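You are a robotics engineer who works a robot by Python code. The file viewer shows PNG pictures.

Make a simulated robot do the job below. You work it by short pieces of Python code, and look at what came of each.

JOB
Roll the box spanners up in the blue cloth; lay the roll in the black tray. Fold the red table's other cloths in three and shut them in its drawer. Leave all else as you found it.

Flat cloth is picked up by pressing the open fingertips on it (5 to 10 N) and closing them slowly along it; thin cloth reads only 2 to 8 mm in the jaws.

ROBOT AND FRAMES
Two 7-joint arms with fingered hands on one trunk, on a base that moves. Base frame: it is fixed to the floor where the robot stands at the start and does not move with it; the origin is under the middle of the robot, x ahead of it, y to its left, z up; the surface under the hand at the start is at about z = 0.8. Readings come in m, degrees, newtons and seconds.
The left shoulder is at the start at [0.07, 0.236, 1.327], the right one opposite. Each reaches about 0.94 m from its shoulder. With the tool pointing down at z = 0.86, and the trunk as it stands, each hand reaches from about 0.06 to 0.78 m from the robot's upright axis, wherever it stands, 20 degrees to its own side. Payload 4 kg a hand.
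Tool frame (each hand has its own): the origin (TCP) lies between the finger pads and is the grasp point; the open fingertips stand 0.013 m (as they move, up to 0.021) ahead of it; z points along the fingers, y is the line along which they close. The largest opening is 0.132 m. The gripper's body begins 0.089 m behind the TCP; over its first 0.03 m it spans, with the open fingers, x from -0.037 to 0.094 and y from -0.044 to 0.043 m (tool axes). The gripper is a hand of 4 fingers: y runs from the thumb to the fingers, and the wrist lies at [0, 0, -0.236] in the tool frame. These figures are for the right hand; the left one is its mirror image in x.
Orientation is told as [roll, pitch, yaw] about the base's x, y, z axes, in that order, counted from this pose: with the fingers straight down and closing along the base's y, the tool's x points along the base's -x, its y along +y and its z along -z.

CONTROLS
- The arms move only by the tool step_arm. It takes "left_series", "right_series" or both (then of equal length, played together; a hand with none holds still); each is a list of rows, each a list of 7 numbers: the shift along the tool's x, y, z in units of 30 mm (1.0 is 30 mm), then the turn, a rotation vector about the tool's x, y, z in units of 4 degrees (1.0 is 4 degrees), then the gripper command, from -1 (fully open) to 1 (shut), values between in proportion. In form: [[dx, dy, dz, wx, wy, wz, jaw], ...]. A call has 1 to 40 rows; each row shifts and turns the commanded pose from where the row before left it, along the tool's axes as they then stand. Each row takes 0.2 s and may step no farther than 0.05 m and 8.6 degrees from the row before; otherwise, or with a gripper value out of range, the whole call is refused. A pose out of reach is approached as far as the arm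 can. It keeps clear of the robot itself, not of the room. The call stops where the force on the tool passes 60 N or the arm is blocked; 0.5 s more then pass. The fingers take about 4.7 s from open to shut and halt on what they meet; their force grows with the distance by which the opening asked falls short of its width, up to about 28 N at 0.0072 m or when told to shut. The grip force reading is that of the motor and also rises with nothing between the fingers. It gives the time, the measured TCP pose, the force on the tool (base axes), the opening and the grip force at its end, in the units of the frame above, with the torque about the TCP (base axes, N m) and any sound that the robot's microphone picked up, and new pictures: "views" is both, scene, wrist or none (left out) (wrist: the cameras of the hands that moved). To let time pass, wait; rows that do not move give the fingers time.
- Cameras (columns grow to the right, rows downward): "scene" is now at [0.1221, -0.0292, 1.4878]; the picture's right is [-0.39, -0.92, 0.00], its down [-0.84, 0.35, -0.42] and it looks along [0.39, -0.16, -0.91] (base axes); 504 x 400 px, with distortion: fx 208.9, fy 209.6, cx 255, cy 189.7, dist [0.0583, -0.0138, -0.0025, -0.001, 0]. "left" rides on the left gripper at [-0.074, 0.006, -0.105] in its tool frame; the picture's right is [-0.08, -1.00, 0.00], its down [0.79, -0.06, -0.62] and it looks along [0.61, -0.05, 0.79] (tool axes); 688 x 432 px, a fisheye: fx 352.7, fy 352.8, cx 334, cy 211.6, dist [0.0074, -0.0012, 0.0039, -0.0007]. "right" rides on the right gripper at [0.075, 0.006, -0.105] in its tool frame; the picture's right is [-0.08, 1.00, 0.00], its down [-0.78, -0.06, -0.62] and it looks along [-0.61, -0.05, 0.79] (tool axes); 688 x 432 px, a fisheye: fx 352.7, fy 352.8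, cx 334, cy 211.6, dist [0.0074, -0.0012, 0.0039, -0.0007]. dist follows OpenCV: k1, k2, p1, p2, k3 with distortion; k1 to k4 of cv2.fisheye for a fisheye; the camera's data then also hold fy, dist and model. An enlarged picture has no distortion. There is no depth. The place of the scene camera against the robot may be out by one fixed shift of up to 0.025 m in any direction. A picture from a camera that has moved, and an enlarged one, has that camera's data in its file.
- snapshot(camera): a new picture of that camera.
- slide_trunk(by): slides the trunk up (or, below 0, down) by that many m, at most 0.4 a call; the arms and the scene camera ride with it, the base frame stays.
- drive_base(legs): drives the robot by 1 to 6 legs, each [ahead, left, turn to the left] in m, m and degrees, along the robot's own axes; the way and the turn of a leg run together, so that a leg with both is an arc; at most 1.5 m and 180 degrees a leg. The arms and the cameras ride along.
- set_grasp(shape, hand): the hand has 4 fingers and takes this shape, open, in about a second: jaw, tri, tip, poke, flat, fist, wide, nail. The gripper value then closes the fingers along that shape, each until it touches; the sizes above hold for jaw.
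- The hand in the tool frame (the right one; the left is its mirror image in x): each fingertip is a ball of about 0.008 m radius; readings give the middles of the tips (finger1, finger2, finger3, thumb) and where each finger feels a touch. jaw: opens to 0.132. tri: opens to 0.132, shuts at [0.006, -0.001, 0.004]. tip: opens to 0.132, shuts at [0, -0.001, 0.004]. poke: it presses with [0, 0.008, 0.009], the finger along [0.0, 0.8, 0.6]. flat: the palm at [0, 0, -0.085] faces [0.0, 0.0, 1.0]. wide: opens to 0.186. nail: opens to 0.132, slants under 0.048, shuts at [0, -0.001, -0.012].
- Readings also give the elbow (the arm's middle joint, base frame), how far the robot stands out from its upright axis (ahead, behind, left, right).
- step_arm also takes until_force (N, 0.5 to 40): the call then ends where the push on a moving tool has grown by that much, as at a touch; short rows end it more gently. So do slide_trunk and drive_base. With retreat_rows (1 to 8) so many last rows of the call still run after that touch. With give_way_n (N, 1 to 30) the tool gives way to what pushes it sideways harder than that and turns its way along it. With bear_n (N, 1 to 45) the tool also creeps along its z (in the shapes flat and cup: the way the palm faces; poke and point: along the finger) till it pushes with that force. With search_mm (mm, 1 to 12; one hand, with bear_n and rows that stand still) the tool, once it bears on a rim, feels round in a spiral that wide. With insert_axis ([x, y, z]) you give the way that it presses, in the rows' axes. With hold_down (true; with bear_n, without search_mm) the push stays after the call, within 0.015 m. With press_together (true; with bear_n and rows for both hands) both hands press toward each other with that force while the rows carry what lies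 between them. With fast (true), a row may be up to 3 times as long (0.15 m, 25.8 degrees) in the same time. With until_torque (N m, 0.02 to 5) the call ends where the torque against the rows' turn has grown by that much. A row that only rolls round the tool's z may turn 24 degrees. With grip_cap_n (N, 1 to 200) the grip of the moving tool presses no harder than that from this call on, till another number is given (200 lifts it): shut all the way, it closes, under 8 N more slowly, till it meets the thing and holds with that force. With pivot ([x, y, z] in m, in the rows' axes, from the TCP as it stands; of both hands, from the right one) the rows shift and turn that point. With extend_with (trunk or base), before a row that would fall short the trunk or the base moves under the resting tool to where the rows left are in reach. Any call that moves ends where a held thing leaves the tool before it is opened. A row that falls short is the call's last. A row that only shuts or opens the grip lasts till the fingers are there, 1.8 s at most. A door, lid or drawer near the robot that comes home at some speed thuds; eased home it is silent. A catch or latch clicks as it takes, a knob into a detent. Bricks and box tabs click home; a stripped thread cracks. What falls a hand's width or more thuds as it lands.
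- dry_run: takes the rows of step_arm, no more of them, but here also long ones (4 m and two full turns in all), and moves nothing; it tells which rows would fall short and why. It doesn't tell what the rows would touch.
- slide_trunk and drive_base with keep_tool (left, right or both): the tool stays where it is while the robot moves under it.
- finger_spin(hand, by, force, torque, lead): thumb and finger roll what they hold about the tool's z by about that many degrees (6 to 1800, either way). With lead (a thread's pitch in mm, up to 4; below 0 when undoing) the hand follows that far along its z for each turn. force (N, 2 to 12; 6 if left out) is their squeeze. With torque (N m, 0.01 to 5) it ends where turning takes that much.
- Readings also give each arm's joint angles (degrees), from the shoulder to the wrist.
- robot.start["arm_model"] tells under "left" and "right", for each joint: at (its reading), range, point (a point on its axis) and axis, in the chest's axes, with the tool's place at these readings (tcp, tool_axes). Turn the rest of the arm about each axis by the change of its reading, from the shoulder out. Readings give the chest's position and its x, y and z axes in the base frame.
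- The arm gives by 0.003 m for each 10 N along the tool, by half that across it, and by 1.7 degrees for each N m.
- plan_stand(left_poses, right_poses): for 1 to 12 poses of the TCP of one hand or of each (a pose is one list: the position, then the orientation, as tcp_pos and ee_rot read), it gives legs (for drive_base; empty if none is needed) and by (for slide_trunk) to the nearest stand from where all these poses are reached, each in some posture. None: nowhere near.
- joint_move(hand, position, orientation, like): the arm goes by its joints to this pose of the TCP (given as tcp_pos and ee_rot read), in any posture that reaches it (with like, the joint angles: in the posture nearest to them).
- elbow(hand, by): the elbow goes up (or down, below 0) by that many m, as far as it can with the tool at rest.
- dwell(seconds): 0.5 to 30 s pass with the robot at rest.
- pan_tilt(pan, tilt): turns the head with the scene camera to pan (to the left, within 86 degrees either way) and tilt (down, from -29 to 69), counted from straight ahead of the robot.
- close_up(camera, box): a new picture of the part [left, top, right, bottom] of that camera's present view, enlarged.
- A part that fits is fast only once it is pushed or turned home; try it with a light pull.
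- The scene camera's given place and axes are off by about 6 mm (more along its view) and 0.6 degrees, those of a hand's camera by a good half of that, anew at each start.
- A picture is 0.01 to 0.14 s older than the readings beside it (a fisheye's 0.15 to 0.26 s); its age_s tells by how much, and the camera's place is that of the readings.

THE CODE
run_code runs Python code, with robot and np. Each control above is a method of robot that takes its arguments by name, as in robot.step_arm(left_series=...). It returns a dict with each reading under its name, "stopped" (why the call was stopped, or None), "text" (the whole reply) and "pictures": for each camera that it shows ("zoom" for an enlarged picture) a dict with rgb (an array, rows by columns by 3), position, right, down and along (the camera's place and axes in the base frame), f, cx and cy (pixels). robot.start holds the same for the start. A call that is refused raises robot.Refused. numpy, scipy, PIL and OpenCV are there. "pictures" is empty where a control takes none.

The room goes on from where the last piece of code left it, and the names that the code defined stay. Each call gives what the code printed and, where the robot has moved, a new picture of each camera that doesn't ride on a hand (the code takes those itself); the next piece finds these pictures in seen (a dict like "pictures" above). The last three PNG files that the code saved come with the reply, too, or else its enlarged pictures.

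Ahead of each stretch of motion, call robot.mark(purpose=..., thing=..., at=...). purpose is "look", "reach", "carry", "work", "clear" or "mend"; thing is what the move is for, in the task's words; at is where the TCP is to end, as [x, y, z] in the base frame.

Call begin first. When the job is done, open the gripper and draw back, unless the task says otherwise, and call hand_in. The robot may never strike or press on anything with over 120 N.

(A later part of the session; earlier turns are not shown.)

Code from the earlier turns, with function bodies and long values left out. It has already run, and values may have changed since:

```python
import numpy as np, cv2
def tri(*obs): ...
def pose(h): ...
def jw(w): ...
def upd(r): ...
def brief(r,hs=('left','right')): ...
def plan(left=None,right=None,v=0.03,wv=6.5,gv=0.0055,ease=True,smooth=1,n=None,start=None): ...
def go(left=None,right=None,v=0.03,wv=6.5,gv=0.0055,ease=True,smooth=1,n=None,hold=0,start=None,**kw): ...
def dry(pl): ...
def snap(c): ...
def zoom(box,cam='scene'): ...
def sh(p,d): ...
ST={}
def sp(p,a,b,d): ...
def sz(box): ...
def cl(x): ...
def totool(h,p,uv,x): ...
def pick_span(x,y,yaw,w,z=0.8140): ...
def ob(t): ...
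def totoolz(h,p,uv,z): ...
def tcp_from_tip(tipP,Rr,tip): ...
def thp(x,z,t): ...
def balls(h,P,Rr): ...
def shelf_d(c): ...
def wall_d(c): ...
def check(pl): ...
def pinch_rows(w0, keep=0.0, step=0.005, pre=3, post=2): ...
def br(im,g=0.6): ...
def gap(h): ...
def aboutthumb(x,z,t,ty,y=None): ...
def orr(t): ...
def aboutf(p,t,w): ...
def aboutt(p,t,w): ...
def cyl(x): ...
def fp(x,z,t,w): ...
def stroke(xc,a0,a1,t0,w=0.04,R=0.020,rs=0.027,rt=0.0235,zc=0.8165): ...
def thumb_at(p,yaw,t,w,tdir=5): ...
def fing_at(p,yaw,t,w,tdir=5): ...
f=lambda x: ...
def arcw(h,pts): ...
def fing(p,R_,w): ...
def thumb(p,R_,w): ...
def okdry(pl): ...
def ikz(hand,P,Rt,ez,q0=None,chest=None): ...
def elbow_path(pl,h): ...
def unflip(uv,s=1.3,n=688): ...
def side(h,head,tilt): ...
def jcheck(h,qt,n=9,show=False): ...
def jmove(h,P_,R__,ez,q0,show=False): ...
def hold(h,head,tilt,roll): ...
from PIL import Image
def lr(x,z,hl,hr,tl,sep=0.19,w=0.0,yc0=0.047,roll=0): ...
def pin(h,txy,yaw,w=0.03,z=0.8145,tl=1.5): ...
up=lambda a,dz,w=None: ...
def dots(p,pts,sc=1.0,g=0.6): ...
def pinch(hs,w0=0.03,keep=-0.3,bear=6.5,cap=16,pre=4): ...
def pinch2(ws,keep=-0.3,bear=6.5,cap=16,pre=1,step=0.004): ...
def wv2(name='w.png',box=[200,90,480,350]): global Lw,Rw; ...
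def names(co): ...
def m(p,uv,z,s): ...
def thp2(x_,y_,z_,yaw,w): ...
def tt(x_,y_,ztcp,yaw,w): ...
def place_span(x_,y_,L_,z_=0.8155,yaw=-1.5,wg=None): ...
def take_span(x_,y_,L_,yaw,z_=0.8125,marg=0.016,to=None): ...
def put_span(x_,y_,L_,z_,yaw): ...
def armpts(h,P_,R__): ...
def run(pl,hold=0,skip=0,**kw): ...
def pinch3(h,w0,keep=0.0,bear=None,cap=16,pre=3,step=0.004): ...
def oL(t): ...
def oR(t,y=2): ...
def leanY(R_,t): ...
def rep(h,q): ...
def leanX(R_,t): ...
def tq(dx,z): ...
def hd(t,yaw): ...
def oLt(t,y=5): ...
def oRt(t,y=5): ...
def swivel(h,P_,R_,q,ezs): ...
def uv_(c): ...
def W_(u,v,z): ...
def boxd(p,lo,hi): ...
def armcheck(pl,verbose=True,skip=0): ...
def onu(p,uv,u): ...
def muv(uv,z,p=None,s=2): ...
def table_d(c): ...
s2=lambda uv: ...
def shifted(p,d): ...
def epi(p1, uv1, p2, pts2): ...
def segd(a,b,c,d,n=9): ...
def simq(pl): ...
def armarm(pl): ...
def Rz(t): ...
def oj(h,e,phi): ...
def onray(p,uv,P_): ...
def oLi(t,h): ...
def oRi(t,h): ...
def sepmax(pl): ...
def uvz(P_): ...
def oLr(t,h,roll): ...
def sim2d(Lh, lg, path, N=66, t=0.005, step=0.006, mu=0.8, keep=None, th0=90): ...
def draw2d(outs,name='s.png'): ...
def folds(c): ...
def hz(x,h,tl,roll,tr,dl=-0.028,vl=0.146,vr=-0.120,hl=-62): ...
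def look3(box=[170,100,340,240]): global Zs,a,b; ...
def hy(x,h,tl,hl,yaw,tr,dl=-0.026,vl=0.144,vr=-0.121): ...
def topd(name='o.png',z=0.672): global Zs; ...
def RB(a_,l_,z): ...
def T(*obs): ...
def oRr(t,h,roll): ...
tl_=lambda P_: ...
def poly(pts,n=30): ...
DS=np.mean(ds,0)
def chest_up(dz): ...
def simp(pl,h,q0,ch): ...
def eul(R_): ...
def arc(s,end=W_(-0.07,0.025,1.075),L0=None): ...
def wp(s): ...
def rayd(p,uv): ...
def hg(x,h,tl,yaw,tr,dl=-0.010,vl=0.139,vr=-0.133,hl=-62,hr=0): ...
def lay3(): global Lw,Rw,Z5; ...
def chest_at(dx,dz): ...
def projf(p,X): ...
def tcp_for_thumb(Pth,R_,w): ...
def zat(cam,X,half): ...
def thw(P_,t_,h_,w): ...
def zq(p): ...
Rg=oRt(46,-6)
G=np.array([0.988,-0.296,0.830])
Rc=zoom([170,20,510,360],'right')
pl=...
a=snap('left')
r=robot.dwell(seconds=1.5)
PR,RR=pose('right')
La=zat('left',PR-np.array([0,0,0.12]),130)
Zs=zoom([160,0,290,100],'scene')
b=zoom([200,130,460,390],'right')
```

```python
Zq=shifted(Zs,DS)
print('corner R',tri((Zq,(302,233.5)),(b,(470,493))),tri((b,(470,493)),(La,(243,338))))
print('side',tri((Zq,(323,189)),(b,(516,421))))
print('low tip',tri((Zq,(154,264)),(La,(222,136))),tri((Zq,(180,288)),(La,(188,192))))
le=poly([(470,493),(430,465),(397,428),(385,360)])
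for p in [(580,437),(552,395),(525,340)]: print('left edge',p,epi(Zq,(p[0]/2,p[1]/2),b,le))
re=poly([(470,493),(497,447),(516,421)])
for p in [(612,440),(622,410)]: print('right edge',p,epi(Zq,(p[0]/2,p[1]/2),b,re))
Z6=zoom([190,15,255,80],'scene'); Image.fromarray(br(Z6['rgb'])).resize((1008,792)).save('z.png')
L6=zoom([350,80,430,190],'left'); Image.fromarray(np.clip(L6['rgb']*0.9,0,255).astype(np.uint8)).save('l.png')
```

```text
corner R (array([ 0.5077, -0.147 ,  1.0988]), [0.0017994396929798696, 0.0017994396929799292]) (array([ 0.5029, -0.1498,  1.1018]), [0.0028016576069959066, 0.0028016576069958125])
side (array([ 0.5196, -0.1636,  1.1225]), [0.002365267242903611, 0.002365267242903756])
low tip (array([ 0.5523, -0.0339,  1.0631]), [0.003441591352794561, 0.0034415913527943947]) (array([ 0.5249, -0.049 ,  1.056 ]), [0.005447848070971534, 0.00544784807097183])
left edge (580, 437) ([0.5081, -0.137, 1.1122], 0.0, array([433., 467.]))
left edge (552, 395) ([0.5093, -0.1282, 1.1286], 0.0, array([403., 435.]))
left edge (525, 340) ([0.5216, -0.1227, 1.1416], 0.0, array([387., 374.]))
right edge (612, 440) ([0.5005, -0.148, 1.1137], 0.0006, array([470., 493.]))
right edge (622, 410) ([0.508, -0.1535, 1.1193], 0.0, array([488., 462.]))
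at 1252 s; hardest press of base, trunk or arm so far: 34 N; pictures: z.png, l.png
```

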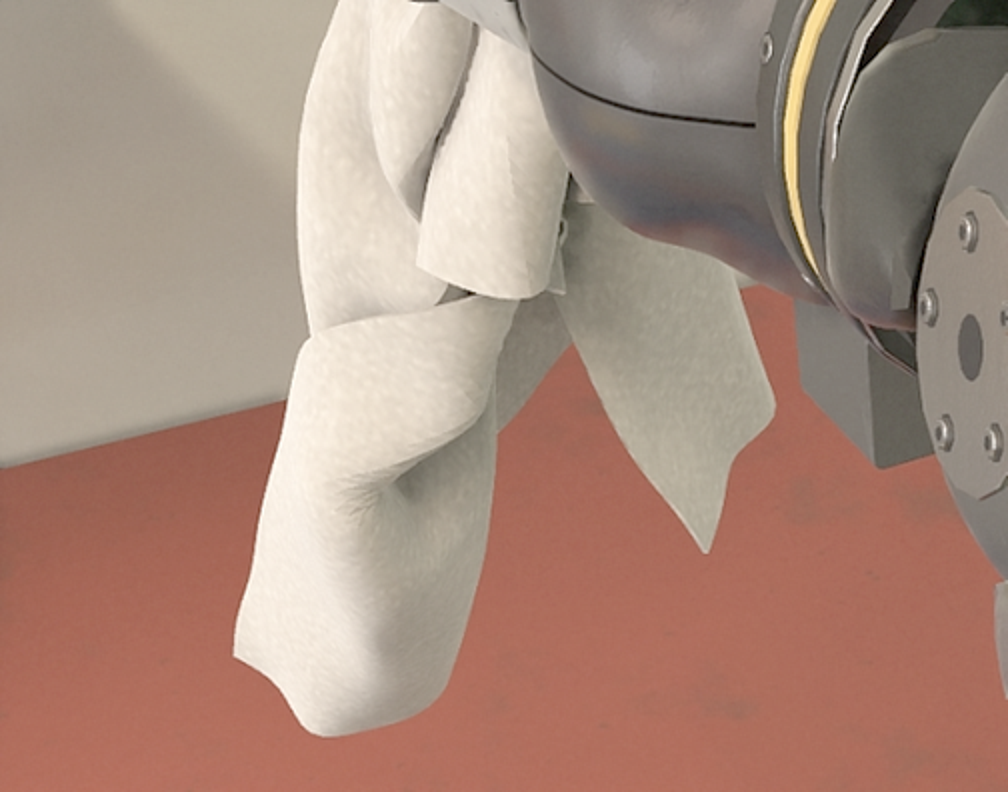

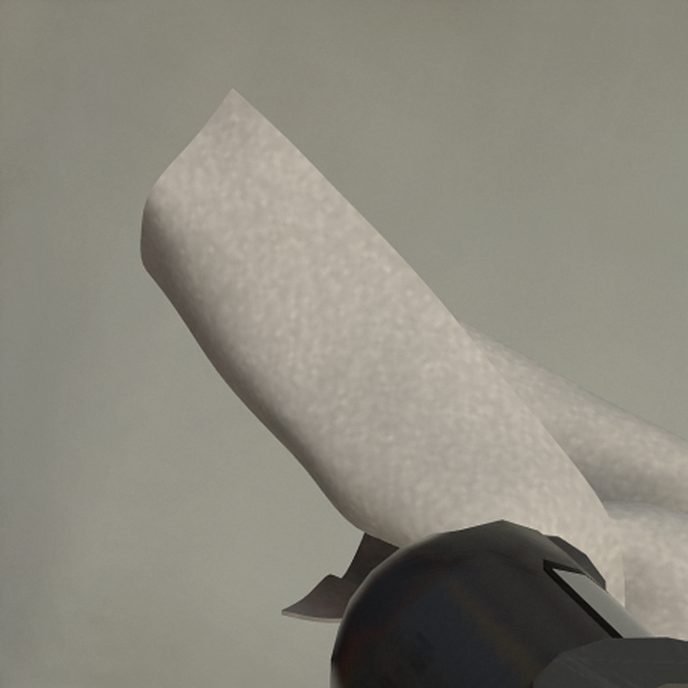

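```python
PR,RR=pose('right'); PL,RL=pose('left')
Cw=np.array([0.505,-0.149,1.100])
for sh,hh in [((0,0,0),9),((-0.02,0.06,0.04),12),((-0.02,0.09,0.06),16)]:
    sh=np.array(sh); P2=PR+sh; C2=P2+Rz(hh-9)@(Cw-PR)
    for (h,e,phi) in [(-25,36,12),(-35,30,20),(-40,20,30),(-20,45,5)]:
        Rg=oj(h,e,phi); G=C2+np.array([0.0,0.003,0.02])
        pl=plan(left=[(G-0.16*Rg[:,2]+np.array([0,0.08,0.03]),oj(h,e-25,phi),0.05),(G-0.06*Rg[:,2],Rg,0.05),(G,Rg,0.05)],right=[(P2,oRt(84,hh),0.0)]*3)
        aa=armarm(pl); print(sh,(h,e,phi),aa[0],aa[1]['left'],aa[1]['right'],dry(pl)[:50].replace('\n',' '))
```

```text
[0 0 0] (-25, 36, 12) 0.098 (array([  36.,  -22.,  -45.,   36.,   29.,   44., -171.]), np.float64(0.0023)) (array([ 19.,  -9.,   1., 125.,   0., -60.,  81.]), np.float64(0.0)) left hand would fall short: row 13, 14, 15, 16 (ro
[0 0 0] (-35, 30, 20) 0.094 (array([  45.,  -12.,  -75.,   39.,   46.,   25., -148.]), np.float64(0.0)) (array([ 19.,  -9.,   1., 125.,   0., -60.,  81.]), np.float64(0.0)) every row is in reach left fingertips at the last 
[0 0 0] (-40, 20, 30) 0.087 (array([  50.,   -0.,  -82.,   58.,   36.,   10., -157.]), np.float64(0.0)) (array([ 19.,  -9.,   1., 125.,   0., -60.,  81.]), np.float64(0.0)) every row is in reach left fingertips at the last 
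[0 0 0] (-20, 45, 5) 0.099 (array([  35.,  -22.,  -41.,   36.,   25.,   50., -171.]), np.float64(0.018)) (array([ 19.,  -9.,   1., 125.,   0., -60.,  81.]), np.float64(0.0)) left hand would fall short: row 13, 14, 15, 16, 17
[-0.02  0.06  0.04] (-25, 36, 12) 0.098 (array([  43.,   -4.,  -77.,   55.,   55.,   17., -148.]), np.float64(0.0)) (array([ 25.,  -3., -16., 126.,  23., -66.,  74.]), np.float64(0.0)) every row is in reach left fingertips at the last 
[-0.02  0.06  0.04] (-35, 30, 20) 0.095 (array([  46.,    5.,  -79.,   66.,   45.,   13., -151.]), np.float64(0.0)) (array([ 25.,  -3., -16., 126.,  23., -66.,  74.]), np.float64(0.0)) every row is in reach left fingertips at the last 
[-0.02  0.06  0.04] (-40, 20, 30) 0.087 (array([  51.,   13.,  -80.,   78.,   33.,    3., -158.]), np.float64(0.0)) (array([ 25.,  -3., -16., 126.,  23., -66.,  74.]), np.float64(0.0)) every row is in reach left fingertips at the last 
[-0.02  0.06  0.04] (-20, 45, 5) 0.104 (array([  40.,  -20.,  -59.,   31.,   59.,   42., -140.]), np.float64(0.0001)) (array([ 25.,  -3., -16., 126.,  23., -66.,  74.]), np.float64(0.0)) left hand would fall short: row 13, 14, 15 (row 13
[-0.02  0.09  0.06] (-25, 36, 12) 0.099 (array([  44.,    2.,  -77.,   64.,   54.,   13., -148.]), np.float64(0.0)) (array([ 28.,  -6., -15., 125.,  15., -69.,  78.]), np.float64(0.0)) every row is in reach left fingertips at the last 
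[-0.02  0.09  0.06] (-35, 30, 20) 0.095 (array([  47.,   11.,  -78.,   73.,   43.,   11., -150.]), np.float64(0.0)) (array([ 28.,  -6., -15., 125.,  15., -69.,  78.]), np.float64(0.0)) every row is in reach left fingertips at the last 
[-0.02  0.09  0.06] (-40, 20, 30) 0.088 (array([  52.,   18.,  -79.,   83.,   32.,    2., -157.]), np.float64(0.0)) (array([ 28.,  -6., -15., 125.,  15., -69.,  78.]), np.float64(0.0)) every row is in reach left fingertips at the last 
[-0.02  0.09  0.06] (-20, 45, 5) 0.105 (array([  42.,  -10.,  -69.,   44.,   62.,   29., -138.]), np.float64(0.0)) (array([ 28.,  -6., -15., 125.,  15., -69.,  78.]), np.float64(0.0)) every row is in reach left fingertips at the last
at 1252 s; hardest press of base, trunk or arm so far: 34 N; pictures: scene
```

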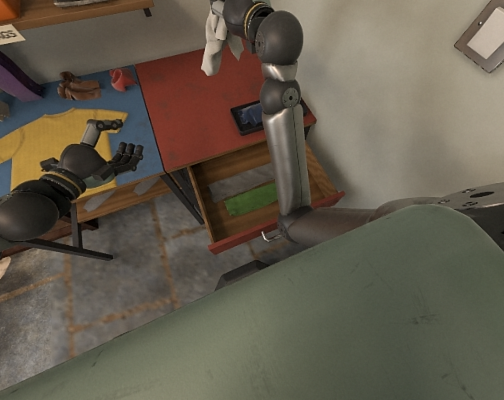

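```python
P2=PR+np.array([-0.02,0.06,0.04]); C2=P2+Rz(4)@(Cw-PR); Rg=oj(-32,30,30); G=C2+np.array([0.002,0.004,0.025])
pl=plan(left=[(G-0.15*Rg[:,2]+np.array([0,0.09,0.04]),oj(-32,8,20),0.05),(G-0.07*Rg[:,2],Rg,0.05)],right=[(PR+(P2-PR)*0.7,oRt(82,12),0.0),(P2,oRt(82,13),0.0)],v=0.025)
print(armarm(pl),G)
robot.mark(purpose='reach',thing='white cloth',at=G.tolist())
r=run(pl,hold=3); brief(r); r=robot.dwell(seconds=1.0); upd(r)
Lw=zat('left',C2+np.array([0,0,0.02]),150); Rw=zoom([200,130,460,390],'right')
Image.fromarray(np.hstack([Lw['rgb'],br(Rw['rgb'])])).save('w.png')
Zs=zoom([160,0,260,80],'scene'); Image.fromarray(br(Zs['rgb'])).resize((1008,792)).save('z.png')
```

```text
(0.128, {'left': (array([  42.,   12.,  -84.,   77.,   52.,   10., -165.]), np.float64(0.0)), 'right': (array([ 26.,  -3., -14., 126.,  18., -70.,  78.]), np.float64(0.0))}) [ 0.4885 -0.0835  1.165 ]
rows 14 clear: shelf 0.368 wall 0.282 hands 0.128
left arm clear: shelf 0.460 wall 0.472 table 0.152 hand-table 0.213 q [  42.   12.  -84.   77.   52.   10. -165.] elb [0.0536, 0.3112, 1.0734]
right arm clear: shelf 0.517 wall 0.229 table 0.197 hand-table 0.427 q [ 26.  -2. -14. 126.  18. -70.  78.] elb [0.0537, -0.1823, 1.0331]
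t 1256.1 stopped: None
left p [0.4373, -0.0521, 1.1307] rot [-123.7, -25.6, 74.2] F [-2.1, -3.9, -1.3] w 0.0486 gf 0.1 elb [0.0501, 0.312, 1.0719] q [41.1, 12.5, -83.1, 78.0, 51.8, 10.3, -166.2]
right p [0.4637, -0.067, 1.3004] rot [-1.6, 82.1, -168.7] F [0.9, -0.4, -1.2] w 0.0029 gf 17.8 elb [0.055, -0.1889, 1.0332] q [26.6, -1.5, -16.1, 126.8, 22.1, -70.0, 76.3]
  | left_mean force: [-2.05, -3.79, -1.35]
  | right_mean force: [0.82, -0.44, -1.47]
  | left joints allow a turn about the tool's z of: [30.0, -250.0]
  | right joints allow a turn about the tool's z of: [20.0, -360.0]
  | hardest press of base, trunk or arm so far: 34 N
  | stops so far: 2
at 1258 s; hardest press of base, trunk or arm so far: 34 N; pictures: scene, w.png, z.png
```

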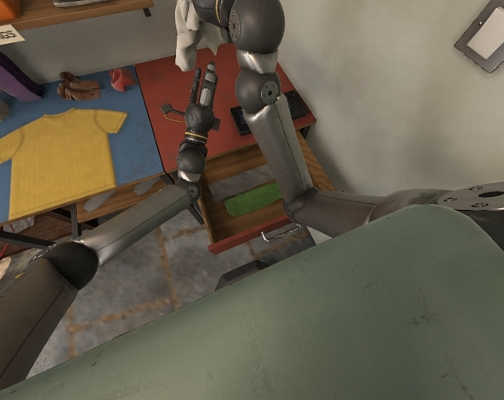

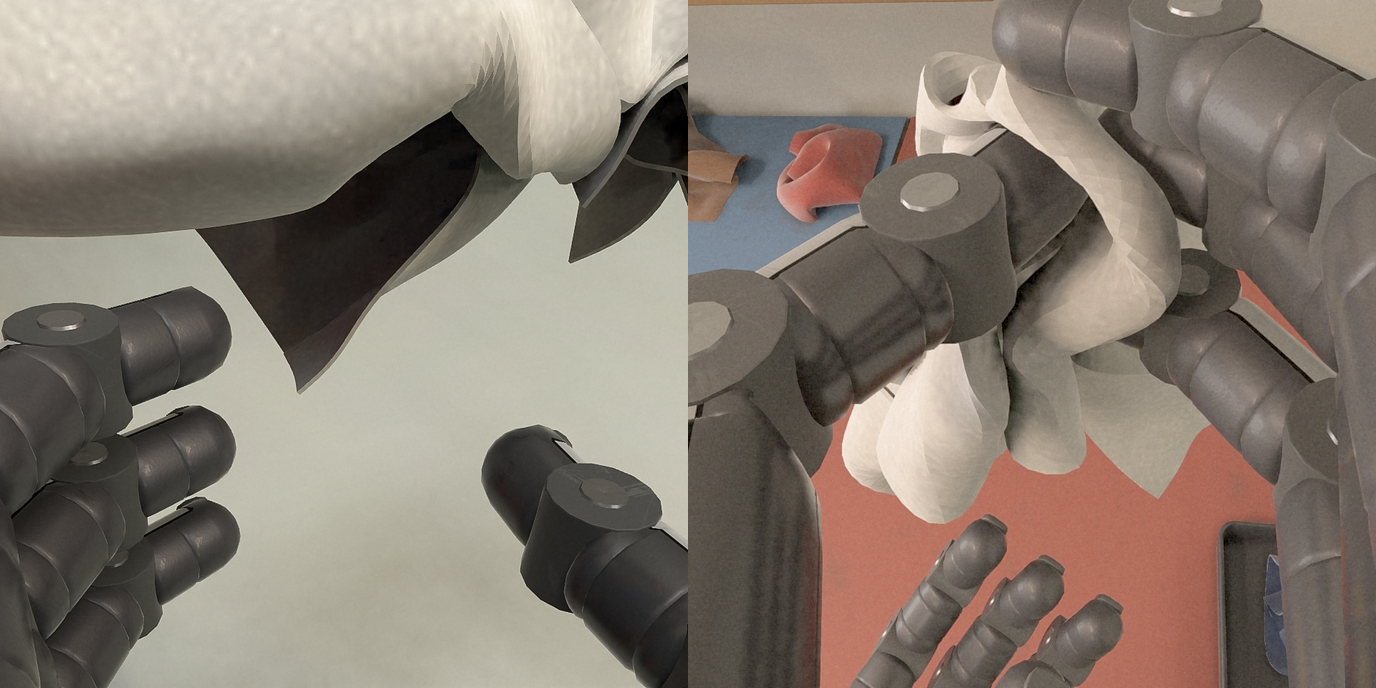

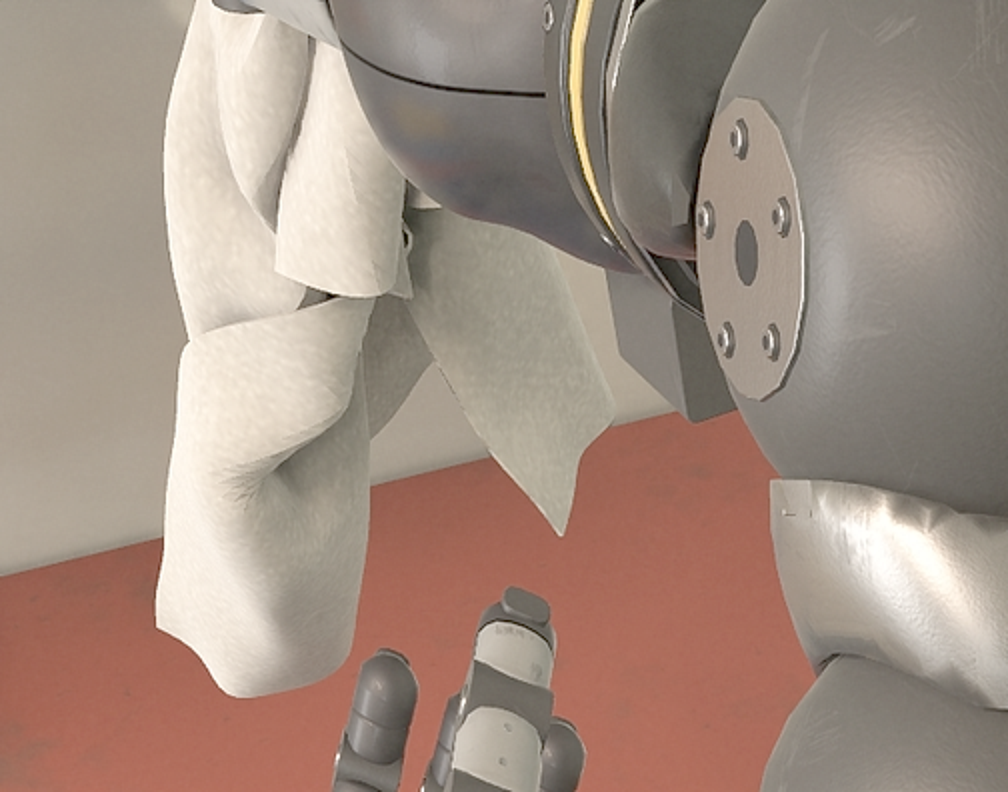

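```python
PL,RL=pose('left')
C,e=tri((Lw,(299,392)),(Rw,(1159-688,498))); print(C,e,np.round((C-PL)@RL,4))
le=poly([(471,498),(430,466),(400,430),(390,370)])
for p in [(335,355),(380,297),(430,238),(470,185)]:
    X=epi(Lw,p,Rw,le); print('near-left edge',p,X,np.round((np.array(X[0])-PL)@RL,3))
re=poly([(471,498),(490,470),(502,440),(520,425)])
for p in [(283,350),(245,298),(198,232)]:
    X=epi(Lw,p,Rw,re); print('right edge',p,X,np.round((np.array(X[0])-PL)@RL,3))
```

```text
[ 0.4864 -0.0865  1.1429] [0.0012159045771513196, 0.0012159045771514248] [0.0123 0.0152 0.0579]
near-left edge (335, 355) ([0.4849, -0.0785, 1.1555], 0.0, array([443., 476.])) [0.    0.006 0.06 ]
near-left edge (380, 297) ([0.485, -0.0697, 1.1719], 0.0, array([412., 445.])) [-0.014 -0.004  0.064]
near-left edge (430, 238) ([0.4874, -0.065, 1.191], 0.0, array([395., 401.])) [-0.027 -0.016  0.073]
near-left edge (470, 185) ([0.4892, -0.0624, 1.206], 0.0023, array([390., 370.])) [-0.037 -0.026  0.081]
right edge (283, 350) ([0.5102, -0.0987, 1.1509], 0.0021, array([520., 425.])) [0.014 0.022 0.085]
right edge (245, 298) ([0.5189, -0.0927, 1.1474], 0.0105, array([520., 425.])) [0.008 0.031 0.087]
right edge (198, 232) ([0.5216, -0.0793, 1.1418], 0.0202, array([502., 440.])) [-0.002  0.04   0.08 ]
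at 1258 s; hardest press of base, trunk or arm so far: 34 N; pictures: none, as the robot has not moved
```

```python
G=PL+RL@np.array([0.0,0.008,0.077])
pl=plan(left=[(PL+RL@np.array([0,0.008,0.03]),RL,0.048),(G,RL,0.04)],v=0.02); print(armarm(pl)[0])
r=run(pl)
r=run(plan(left=[(G,RL,0.0)]),hold=4,grip_cap_n=18); brief(r); print(gap('left'))
Lw=zoom([200,70,470,340],'left'); Rw=zoom([200,130,460,390],'right')
Image.fromarray(np.hstack([br(Lw['rgb']),br(Rw['rgb'])])).save('w.png')
Zs=zoom([160,0,260,80],'scene'); Image.fromarray(br(Zs['rgb'])).resize((1008,792)).save('z.png')
```

```text
0.096
rows 6 clear: shelf 0.317 wall 0.362 hands 0.096
left arm clear: shelf 0.399 wall 0.431 table 0.153 hand-table 0.213 q [  47.    3.  -79.   64.   47.   11. -162.] elb [0.0846, 0.2577, 1.0949]
rows 10 clear: shelf 0.317 wall 0.361 hands 0.096
left arm clear: shelf 0.399 wall 0.430 table 0.187 hand-table 0.219 q [  47.    3.  -79.   64.   47.   11. -162.] elb [0.0848, 0.2579, 1.0947]
t 1264.1 stopped: None
left p [0.4988, -0.0857, 1.1632] rot [-123.7, -25.6, 74.2] F [-2.1, -3.7, -1.2] w 0.0011 gf 18.3 elb [0.0832, 0.2609, 1.095] q [46.6, 3.5, -79.1, 64.9, 46.8, 10.8, -162.0]
right p [0.4637, -0.0673, 1.3001] rot [-1.3, 82.1, -168.5] F [0.7, -0.2, -1.7] w 0.0029 gf 18.0 elb [0.055, -0.1889, 1.0332] q [26.6, -1.4, -16.2, 126.9, 22.2, -70.0, 76.2]
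  | left_mean force: [-2.08, -3.55, -1.22]
  | right_mean force: [0.84, -0.29, -1.56]
  | left joints allow a turn about the tool's z of: [50.0, -180.0]
  | hardest press of base, trunk or arm so far: 34 N
  | stops so far: 2
0.0182
at 1265 s; hardest press of base, trunk or arm so far: 34 N; pictures: scene, w.png, z.png
```

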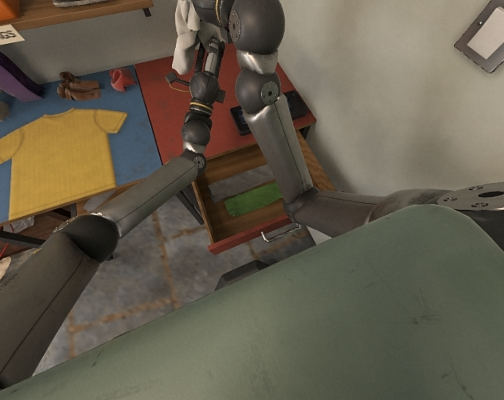

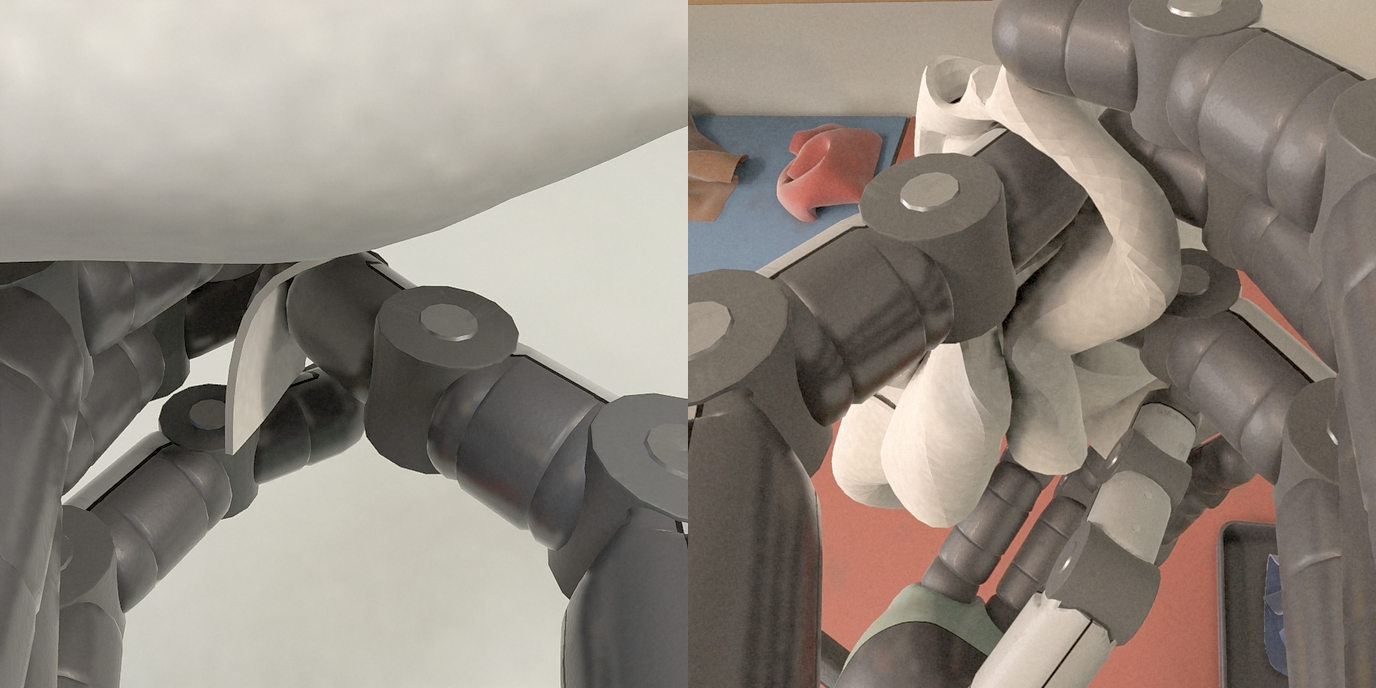

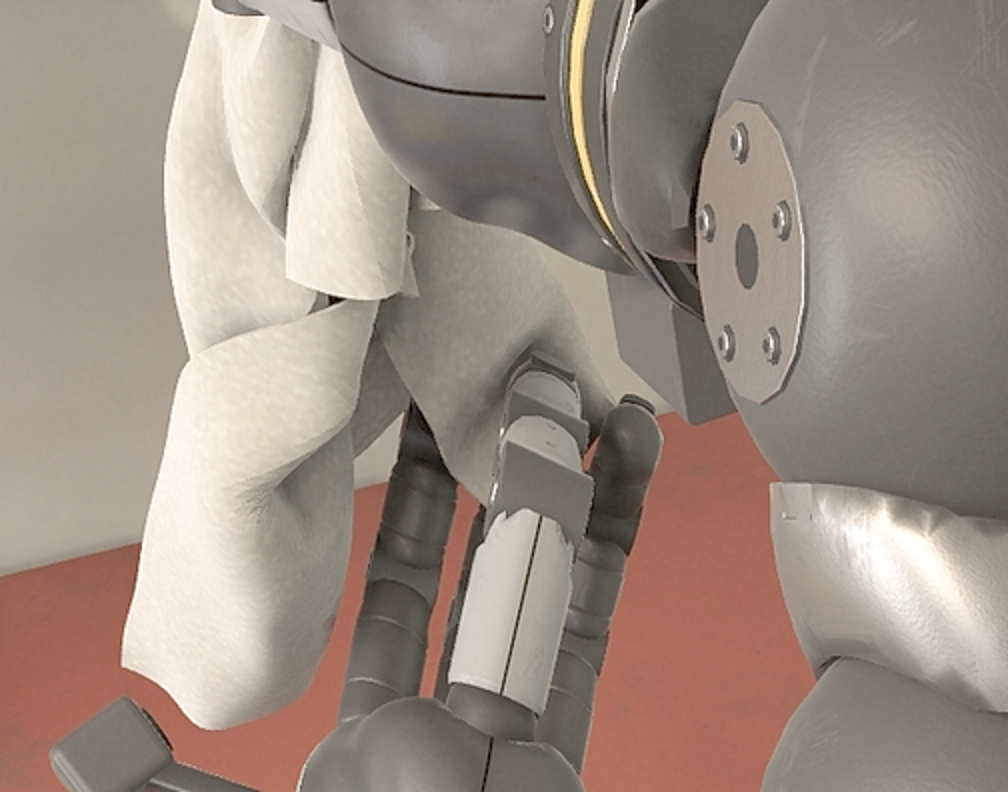

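```python
PL,RL=pose('left'); PR,RR=pose('right'); print(np.linalg.norm(PL-PR))
Lp=[(np.array([0.485,-0.075,1.18]),oj(-32,18,25),0.0),(np.array([0.485,-0.04,1.235]),oj(-30,0,18),0.0),(np.array([0.50,-0.025,1.29]),oj(-28,-14,12),0.0)]
Rp=[(np.array([0.535,-0.085,1.295]),oRt(80,11),0.0),(np.array([0.555,-0.135,1.27]),oRt(76,8),0.0),(np.array([0.55,-0.14,1.235]),oRt(70,6),0.0)]
pl=plan(left=Lp,right=Rp,v=0.02,wv=5)
print(check(pl),armarm(pl),okdry(pl)); print(np.round(np.linalg.norm(np.array(pl['left'][0])-np.array(pl['right'][0]),axis=1),3)); print(np.round(elbow_path(pl,'right'),2))
```

```text
0.14252080549870608
rows 12 clear: shelf 0.317 wall 0.269 hands 0.047
(np.float64(0.317408658948952), np.float64(0.26945866148032355), np.float64(0.047253338809264286)) (0.047, {'left': (array([  65.,   17.,  -50.,   99.,  -36.,  -47., -115.]), np.float64(0.0)), 'right': (array([ 32.,  -3.,  -3., 110.,  13., -72.,  78.]), np.float64(0.0))}) True
[0.143 0.136 0.128 0.121 0.114 0.108 0.103 0.103 0.109 0.116 0.122 0.13
 0.137]
[[ 0.06 -0.18  1.03]
 [ 0.07 -0.16  1.04]
 [ 0.08 -0.15  1.06]
 [ 0.08 -0.16  1.06]
 [ 0.09 -0.18  1.05]]
at 1265 s; hardest press of base, trunk or arm so far: 34 N; pictures: scene
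```

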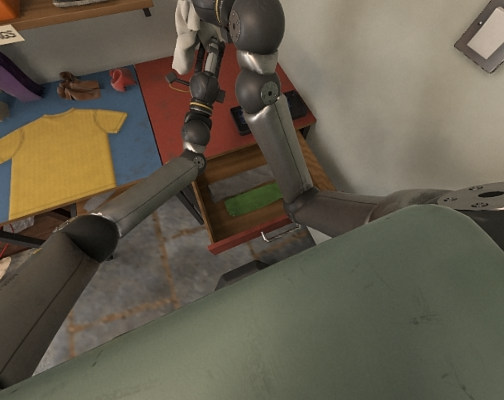

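```python
robot.mark(purpose='carry',thing='white cloth',at=Lp[-1][0].tolist())
r=run(pl,hold=2); brief(r); print(gap('left'),gap('right'))
look3([140,0,290,120])
```

```text
rows 12 clear: shelf 0.317 wall 0.269 hands 0.047
left arm clear: shelf 0.399 wall 0.432 table 0.188 hand-table 0.220 q [  64.   17.  -49.   99.  -36.  -48. -115.] elb [0.1327, 0.352, 1.2005]
right arm clear: shelf 0.459 wall 0.245 table 0.202 hand-table 0.412 q [ 32.  -3.  -3. 110.  13. -72.  78.] elb [0.0857, -0.1837, 1.0535]
t 1267.4 stopped: None
left p [0.4999, -0.0247, 1.2906] rot [-75.5, -11.8, 59.2] F [-2.0, -2.7, -1.9] w 0.0004 gf 17.9 elb [0.134, 0.3609, 1.215] q [66.8, 18.1, -51.9, 100.3, -36.4, -47.4, -111.6]
right p [0.5495, -0.1392, 1.2343] rot [0.6, 69.7, -173.3] F [0.3, 0.0, -0.3] w 0.0018 gf 18.2 elb [0.084, -0.1851, 1.053] q [32.3, -2.7, -3.3, 110.6, 13.8, -72.6, 77.5]
  | left_mean force: [-2.02, -2.45, -1.98]
  | right_mean force: [0.37, 0.2, -0.68]
  | left joints allow a turn about the tool's z of: [130.0, -120.0]
  | right joints allow a turn about the tool's z of: [40.0, -360.0]
  | hardest press of base, trunk or arm so far: 34 N
  | stops so far: 2
0.018 0.0176
Traceback (most recent call last):
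  File "code490", line 3, in <module>
    look3([140,0,290,120])
    ~~~~~^^^^^^^^^^^^^^^^^
  File "code368", line 13, in look3
    Zs=sz(box); Image.fromarray(br(Zs['rgb'])).resize((1008,792)).save('z.png')
  File "code9", line 3, in sz
    def sz(box): return sh(zoom(box),D1)
                        ~~^^^^^^^^^^^^^^
TypeError: 'numpy.ndarray' object is not callable
at 1268 s; hardest press of base, trunk or arm so far: 34 N; pictures: scene, w.png
```

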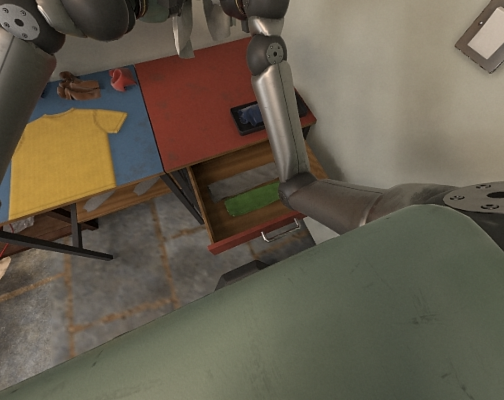

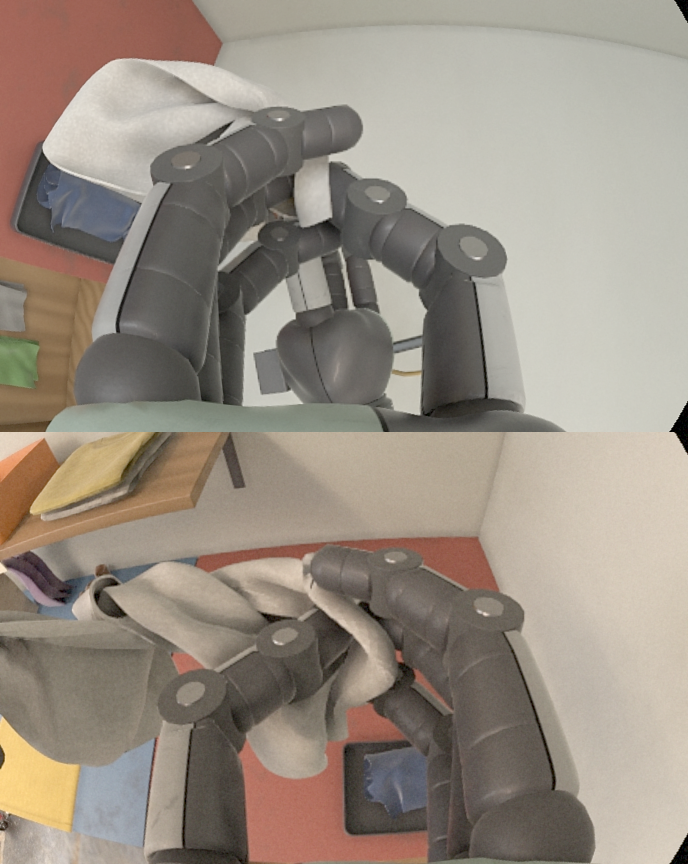

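```python
sh=shifted
PL,RL=pose('left'); PR,RR=pose('right')
Rp=[(PR+np.array([-0.003,0,0]),RR,0.04),(PR+np.array([-0.05,-0.025,0.0]),oRt(72,6),0.048),(np.array([0.42,-0.17,1.12]),oRt(84,12),0.046)]
pl=plan(left=[(PL,RL,0.0)]*3,right=Rp,v=0.025)
print(armarm(pl)); print(np.round(elbow_path(pl,'right'),2))
robot.mark(purpose='clear',thing='white cloth',at=Rp[-1][0].tolist())
r=run(plan(right=Rp,v=0.025),hold=2); brief(r)
r=robot.dwell(seconds=2.0); upd(r); print(gap('left'))
look3([140,0,290,120])
```

```text
(0.064, {'left': (array([  67.,   18.,  -52.,  100.,  -36.,  -47., -112.]), np.float64(0.0)), 'right': (array([ -1., -19.,  23., 128., -36., -39.,  92.]), np.float64(0.0))})
[[ 0.09 -0.18  1.05]
 [ 0.09 -0.18  1.05]
 [ 0.09 -0.18  1.05]
 [ 0.07 -0.18  1.04]
 [ 0.   -0.13  1.02]
 [-0.08 -0.16  0.99]]
rows 17 clear: shelf 0.337 wall 0.231 hands 0.064
right arm clear: shelf 0.459 wall 0.187 table 0.201 hand-table 0.292 q [ -2. -15.  20. 128. -32. -39.  94.] elb [-0.1159, -0.1444, 0.9904]
t 1275.0 stopped: None
left p [0.4998, -0.0245, 1.2905] rot [-75.5, -11.8, 59.2] F [-2.4, -2.2, -1.8] w 0.0 gf 18.0 elb [0.1339, 0.36, 1.2151] q [66.9, 18.1, -51.9, 100.0, -36.4, -47.3, -111.7]
right p [0.4206, -0.1697, 1.1206] rot [1.1, 84.4, -167.1] F [0.9, -0.3, -1.4] w 0.0461 gf 0.1 elb [-0.1261, -0.1818, 0.9839] q [-4.5, -8.4, 14.6, 128.5, -25.7, -37.5, 96.7]
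  | left_mean force: [-2.4, -2.14, -1.8]
  | right_mean force: [0.83, -0.33, -1.37]
  | right joints allow a turn about the tool's z of: [10.0, -300.0]
  | hardest press of base, trunk or arm so far: 34 N
  | stops so far: 2
0.018
at 1278 s; hardest press of base, trunk or arm so far: 34 N; pictures: scene, w.png, z.png
```

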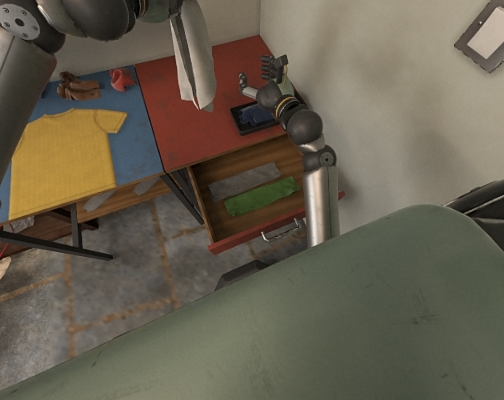

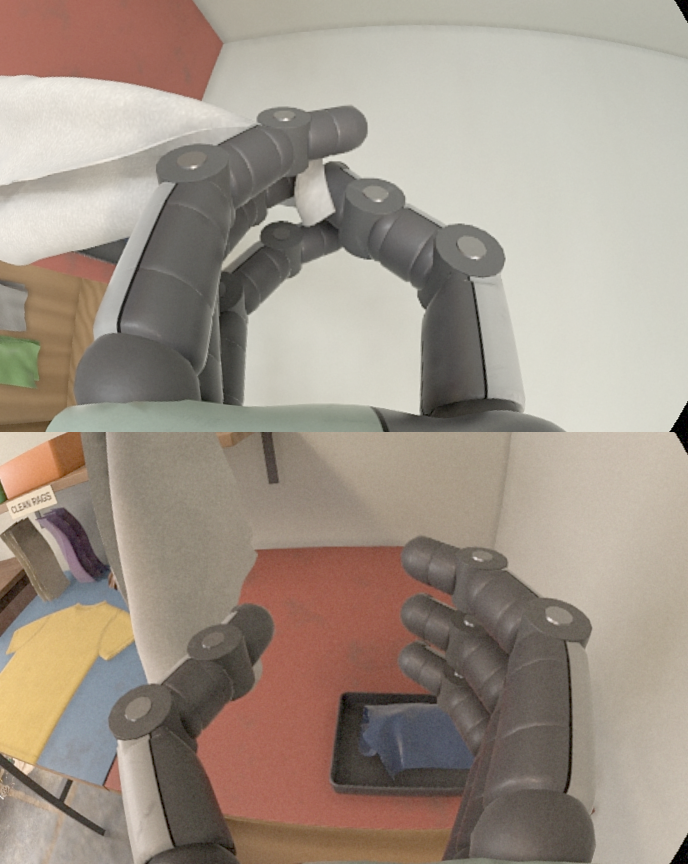

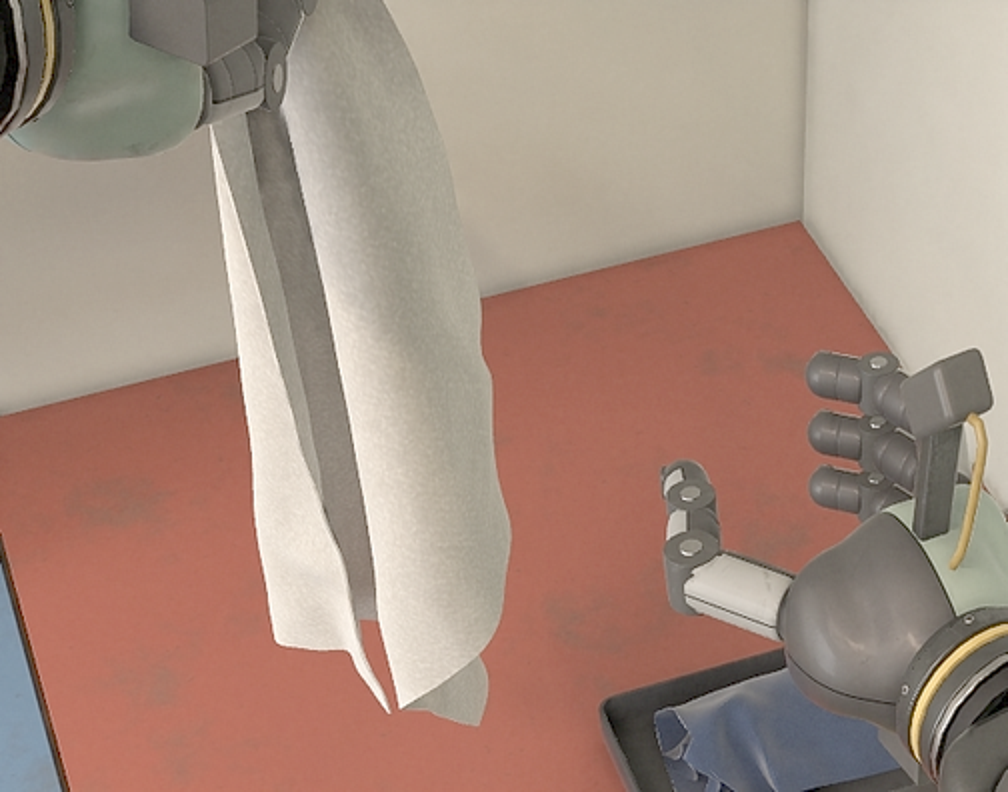

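```python
Z7=zoom([170,70,225,120],'scene'); R7=zoom([70,90,280,330],'right'); L7=zoom([0,60,160,290],'left')
Image.fromarray(br(Z7['rgb'])).resize((1008,792)).save('z.png')
Image.fromarray(np.hstack([(L7['rgb']*0.85).astype(np.uint8),br(R7['rgb'])])).save('w.png')
```

```text
at 1280 s; hardest press of base, trunk or arm so far: 34 N; pictures: z.png, w.png
```

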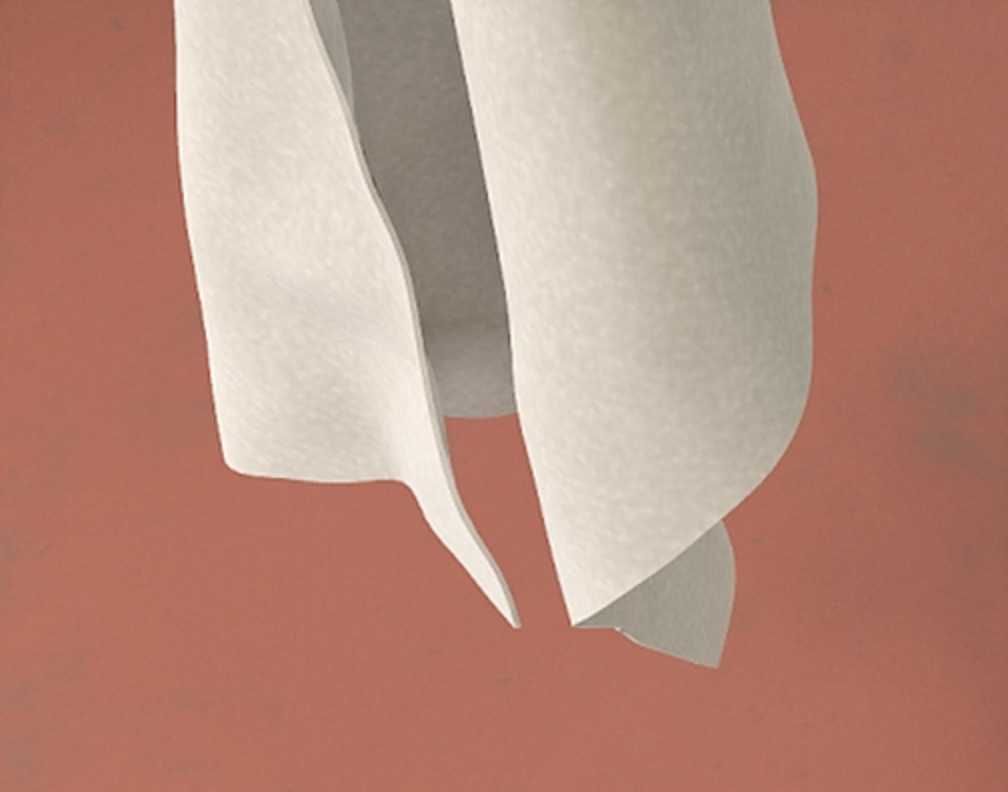

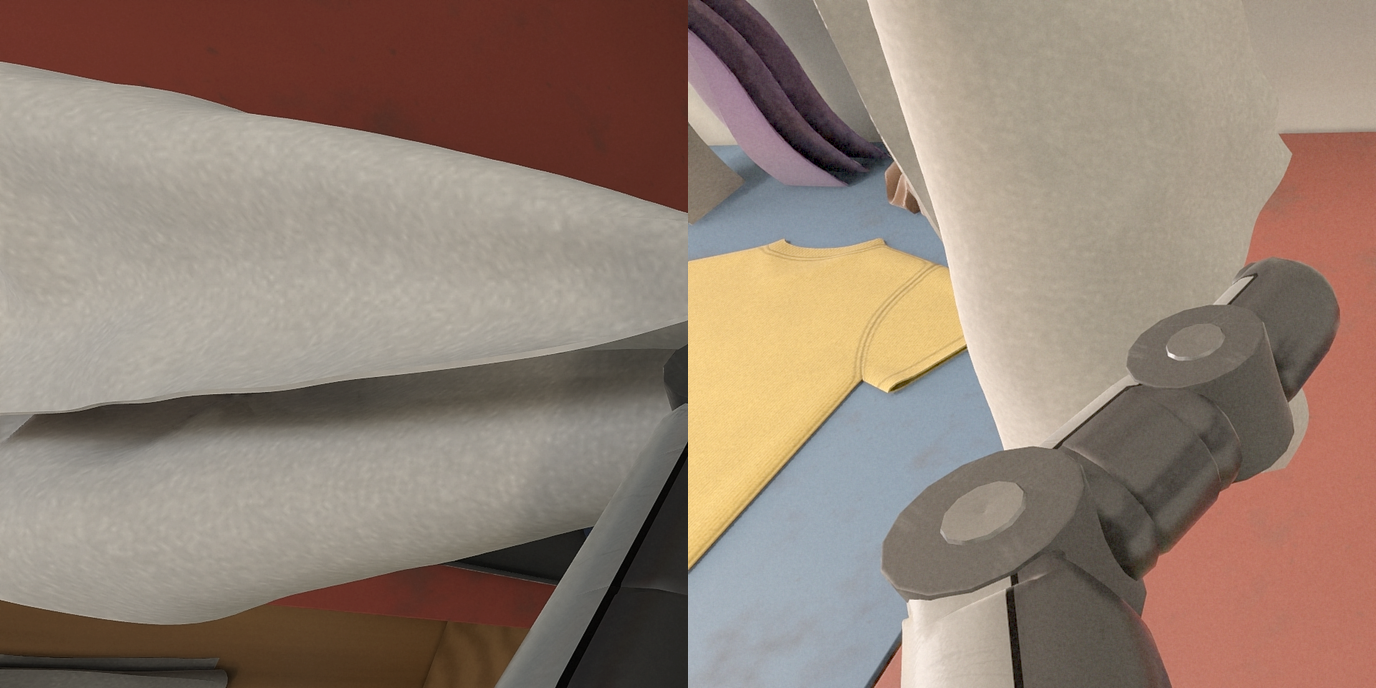

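```python
L7=zoom([0,50,12,300],'left'); Image.fromarray((L7['rgb']*0.9).astype(np.uint8)).save('l.png')
Z7c=shifted(Z7,DS)
e3R=poly([(178,0),(215,110),(255,240),(285,370),(315,445),(335,500)])
for p in [(453,0),(485,170),(510,330),(520,415),(572,625)]:
    print(p,epi(Z7c,(p[0]/2,p[1]/2),R7,e3R))
print('diag',tri((Z7c,(359,333)),(R7,(594,468))))
```

```text
(453, 0) ([0.4737, -0.0165, 1.1219], 0.0, array([220., 127.]))
(485, 170) ([0.467, -0.0141, 1.0951], 0.0, array([252., 231.]))
(510, 330) ([0.4593, -0.0107, 1.0689], 0.0, array([274., 322.]))
(520, 415) ([0.4554, -0.0082, 1.0541], 0.0, array([284., 368.]))
(572, 625) ([0.4458, -0.0067, 1.0129], 0.0, array([327., 478.]))
diag (array([ 0.5387, -0.0346,  0.9044]), [0.0006701768497908301, 0.0006701768497910147])
at 1282 s; hardest press of base, trunk or arm so far: 34 N; pictures: l.png
```

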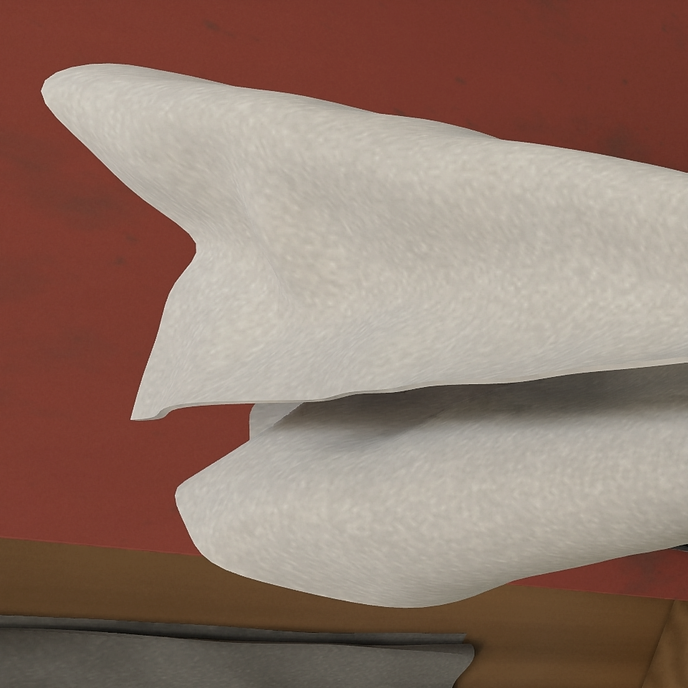

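```python
print('left corner',tri((Z7c,(259,314)),(L7,(131,420))))
print('right tip',tri((Z7c,(286,312.5)),(L7,(176,497))))
print('left fold',tri((Z7c,(114,233)),(L7,(42,92))))
print('diag in L7',projf(L7,[0.5387,-0.0346,0.9044]))
be=poly([(131,420),(150,365),(172,295),(196,250),(185,228),(120,180),(45,100)])
for p in [(470,575),(430,520),(405,482),(320,481),(240,473)]: print('bottom',p,epi(Z7c,(p[0]/2,p[1]/2),L7,be))
ee=poly([(131,420),(170,407),(320,398),(430,385),(688,362)])
for p in [(490,565),(455,495),(425,370),(395,245),(330,70)]: print('edge',p,epi(Z7c,(p[0]/2,p[1]/2),L7,ee))
print(pose('left')[0])
```

```text
left corner (array([0.4752, 0.0061, 0.9869]), [0.0015507075076172448, 0.0015507075076172578])
right tip (array([ 0.4572, -0.005 ,  1.0014]), [0.00150353468092091, 0.0015035346809208297])
left fold (array([0.5486, 0.0539, 0.9791]), [0.0019568199393349577, 0.0019568199393349708])
diag in L7 [340.2137 322.3547]
bottom (470, 575) ([0.5358, 0.0137, 0.9486], 0.0, array([191., 240.]))
bottom (430, 520) ([0.5313, 0.018, 0.9691], 0.0, array([190., 239.]))
bottom (405, 482) ([0.5273, 0.0202, 0.9833], 0.0, array([192., 242.]))
bottom (320, 481) ([0.5388, 0.0378, 0.9782], 0.0, array([106., 166.]))
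bottom (240, 473) ([0.5476, 0.0523, 0.9775], 0.0016, array([ 45., 100.]))
edge (490, 565) ([0.48, 0.0064, 1.0002], 0.0, array([177., 407.]))
edge (455, 495) ([0.4796, 0.0088, 1.0188], 0.0, array([196., 405.]))
edge (425, 370) ([0.4825, 0.0071, 1.0454], 0.0, array([268., 401.]))
edge (395, 245) ([0.4855, 0.0055, 1.0701], 0.0, array([339., 396.]))
edge (330, 70) ([0.4879, 0.0072, 1.1039], 0.0, array([416., 387.]))
[ 0.4998 -0.0244  1.2904]
at 1282 s; hardest press of base, trunk or arm so far: 34 N; pictures: none, as the robot has not moved
```

```python
PL,RL=pose('left'); PR,RR=pose('right')
dH=np.array([0.0,-0.04,0.08]); Cw=np.array([0.4752,0.0061,0.9869])+dH
G=Cw+np.array([0.016,0.0045,0.017]); Rg=oRt(90+35,13)
pre=G+np.array([-0.045,-0.011,-0.065])
pl=plan(left=[(PL+dH*0.75,RL,0.0),(PL+dH,RL,0.0)],right=[(np.array([0.425,-0.11,1.03]),oRt(108,13),0.04),(pre,Rg,0.034)],v=0.022)
print(check(pl),armarm(pl),okdry(pl)); armcheck(pl); print(np.round(elbow_path(pl,'right'),2))
pl2=plan(right=[(np.array([0.425,-0.11,1.03]),oRt(108,13),0.04),(pre,Rg,0.034),(G,Rg,0.034)]); print(okdry(pl2)); armcheck(pl2)
```

```text
rows 11 clear: shelf 0.349 wall 0.231 hands 0.185
(np.float64(0.34887005006832617), np.float64(0.23137444461463463), np.float64(0.18527487638400936)) (0.185, {'left': (array([  76.,    8.,  -47.,   92.,  -48.,  -50., -105.]), np.float64(0.0)), 'right': (array([  4., -12.,   5.,  72., -23.,  45.,  70.]), np.float64(0.0))}) True
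left arm clear: shelf 0.458 wall 0.454 table 0.424 hand-table 0.463 q [  76.    8.  -47.   92.  -48.  -50. -105.] elb [0.1636, 0.3077, 1.2643]
right arm clear: shelf 0.508 wall 0.191 table 0.071 hand-table 0.123 q [  4. -12.   5.  72. -23.  45.  70.] elb [-0.0739, -0.1509, 0.9923]
[[-0.12 -0.18  0.98]
 [-0.15 -0.16  0.99]
 [-0.15 -0.15  0.99]
 [-0.11 -0.15  0.99]]
True
right arm clear: shelf 0.444 wall 0.191 table 0.082 hand-table 0.134 q [ 10. -14.   5.  76. -20.  36.  71.] elb [-0.0441, -0.1341, 1.0022]
at 1283 s; hardest press of base, trunk or arm so far: 34 N; pictures: scene
```

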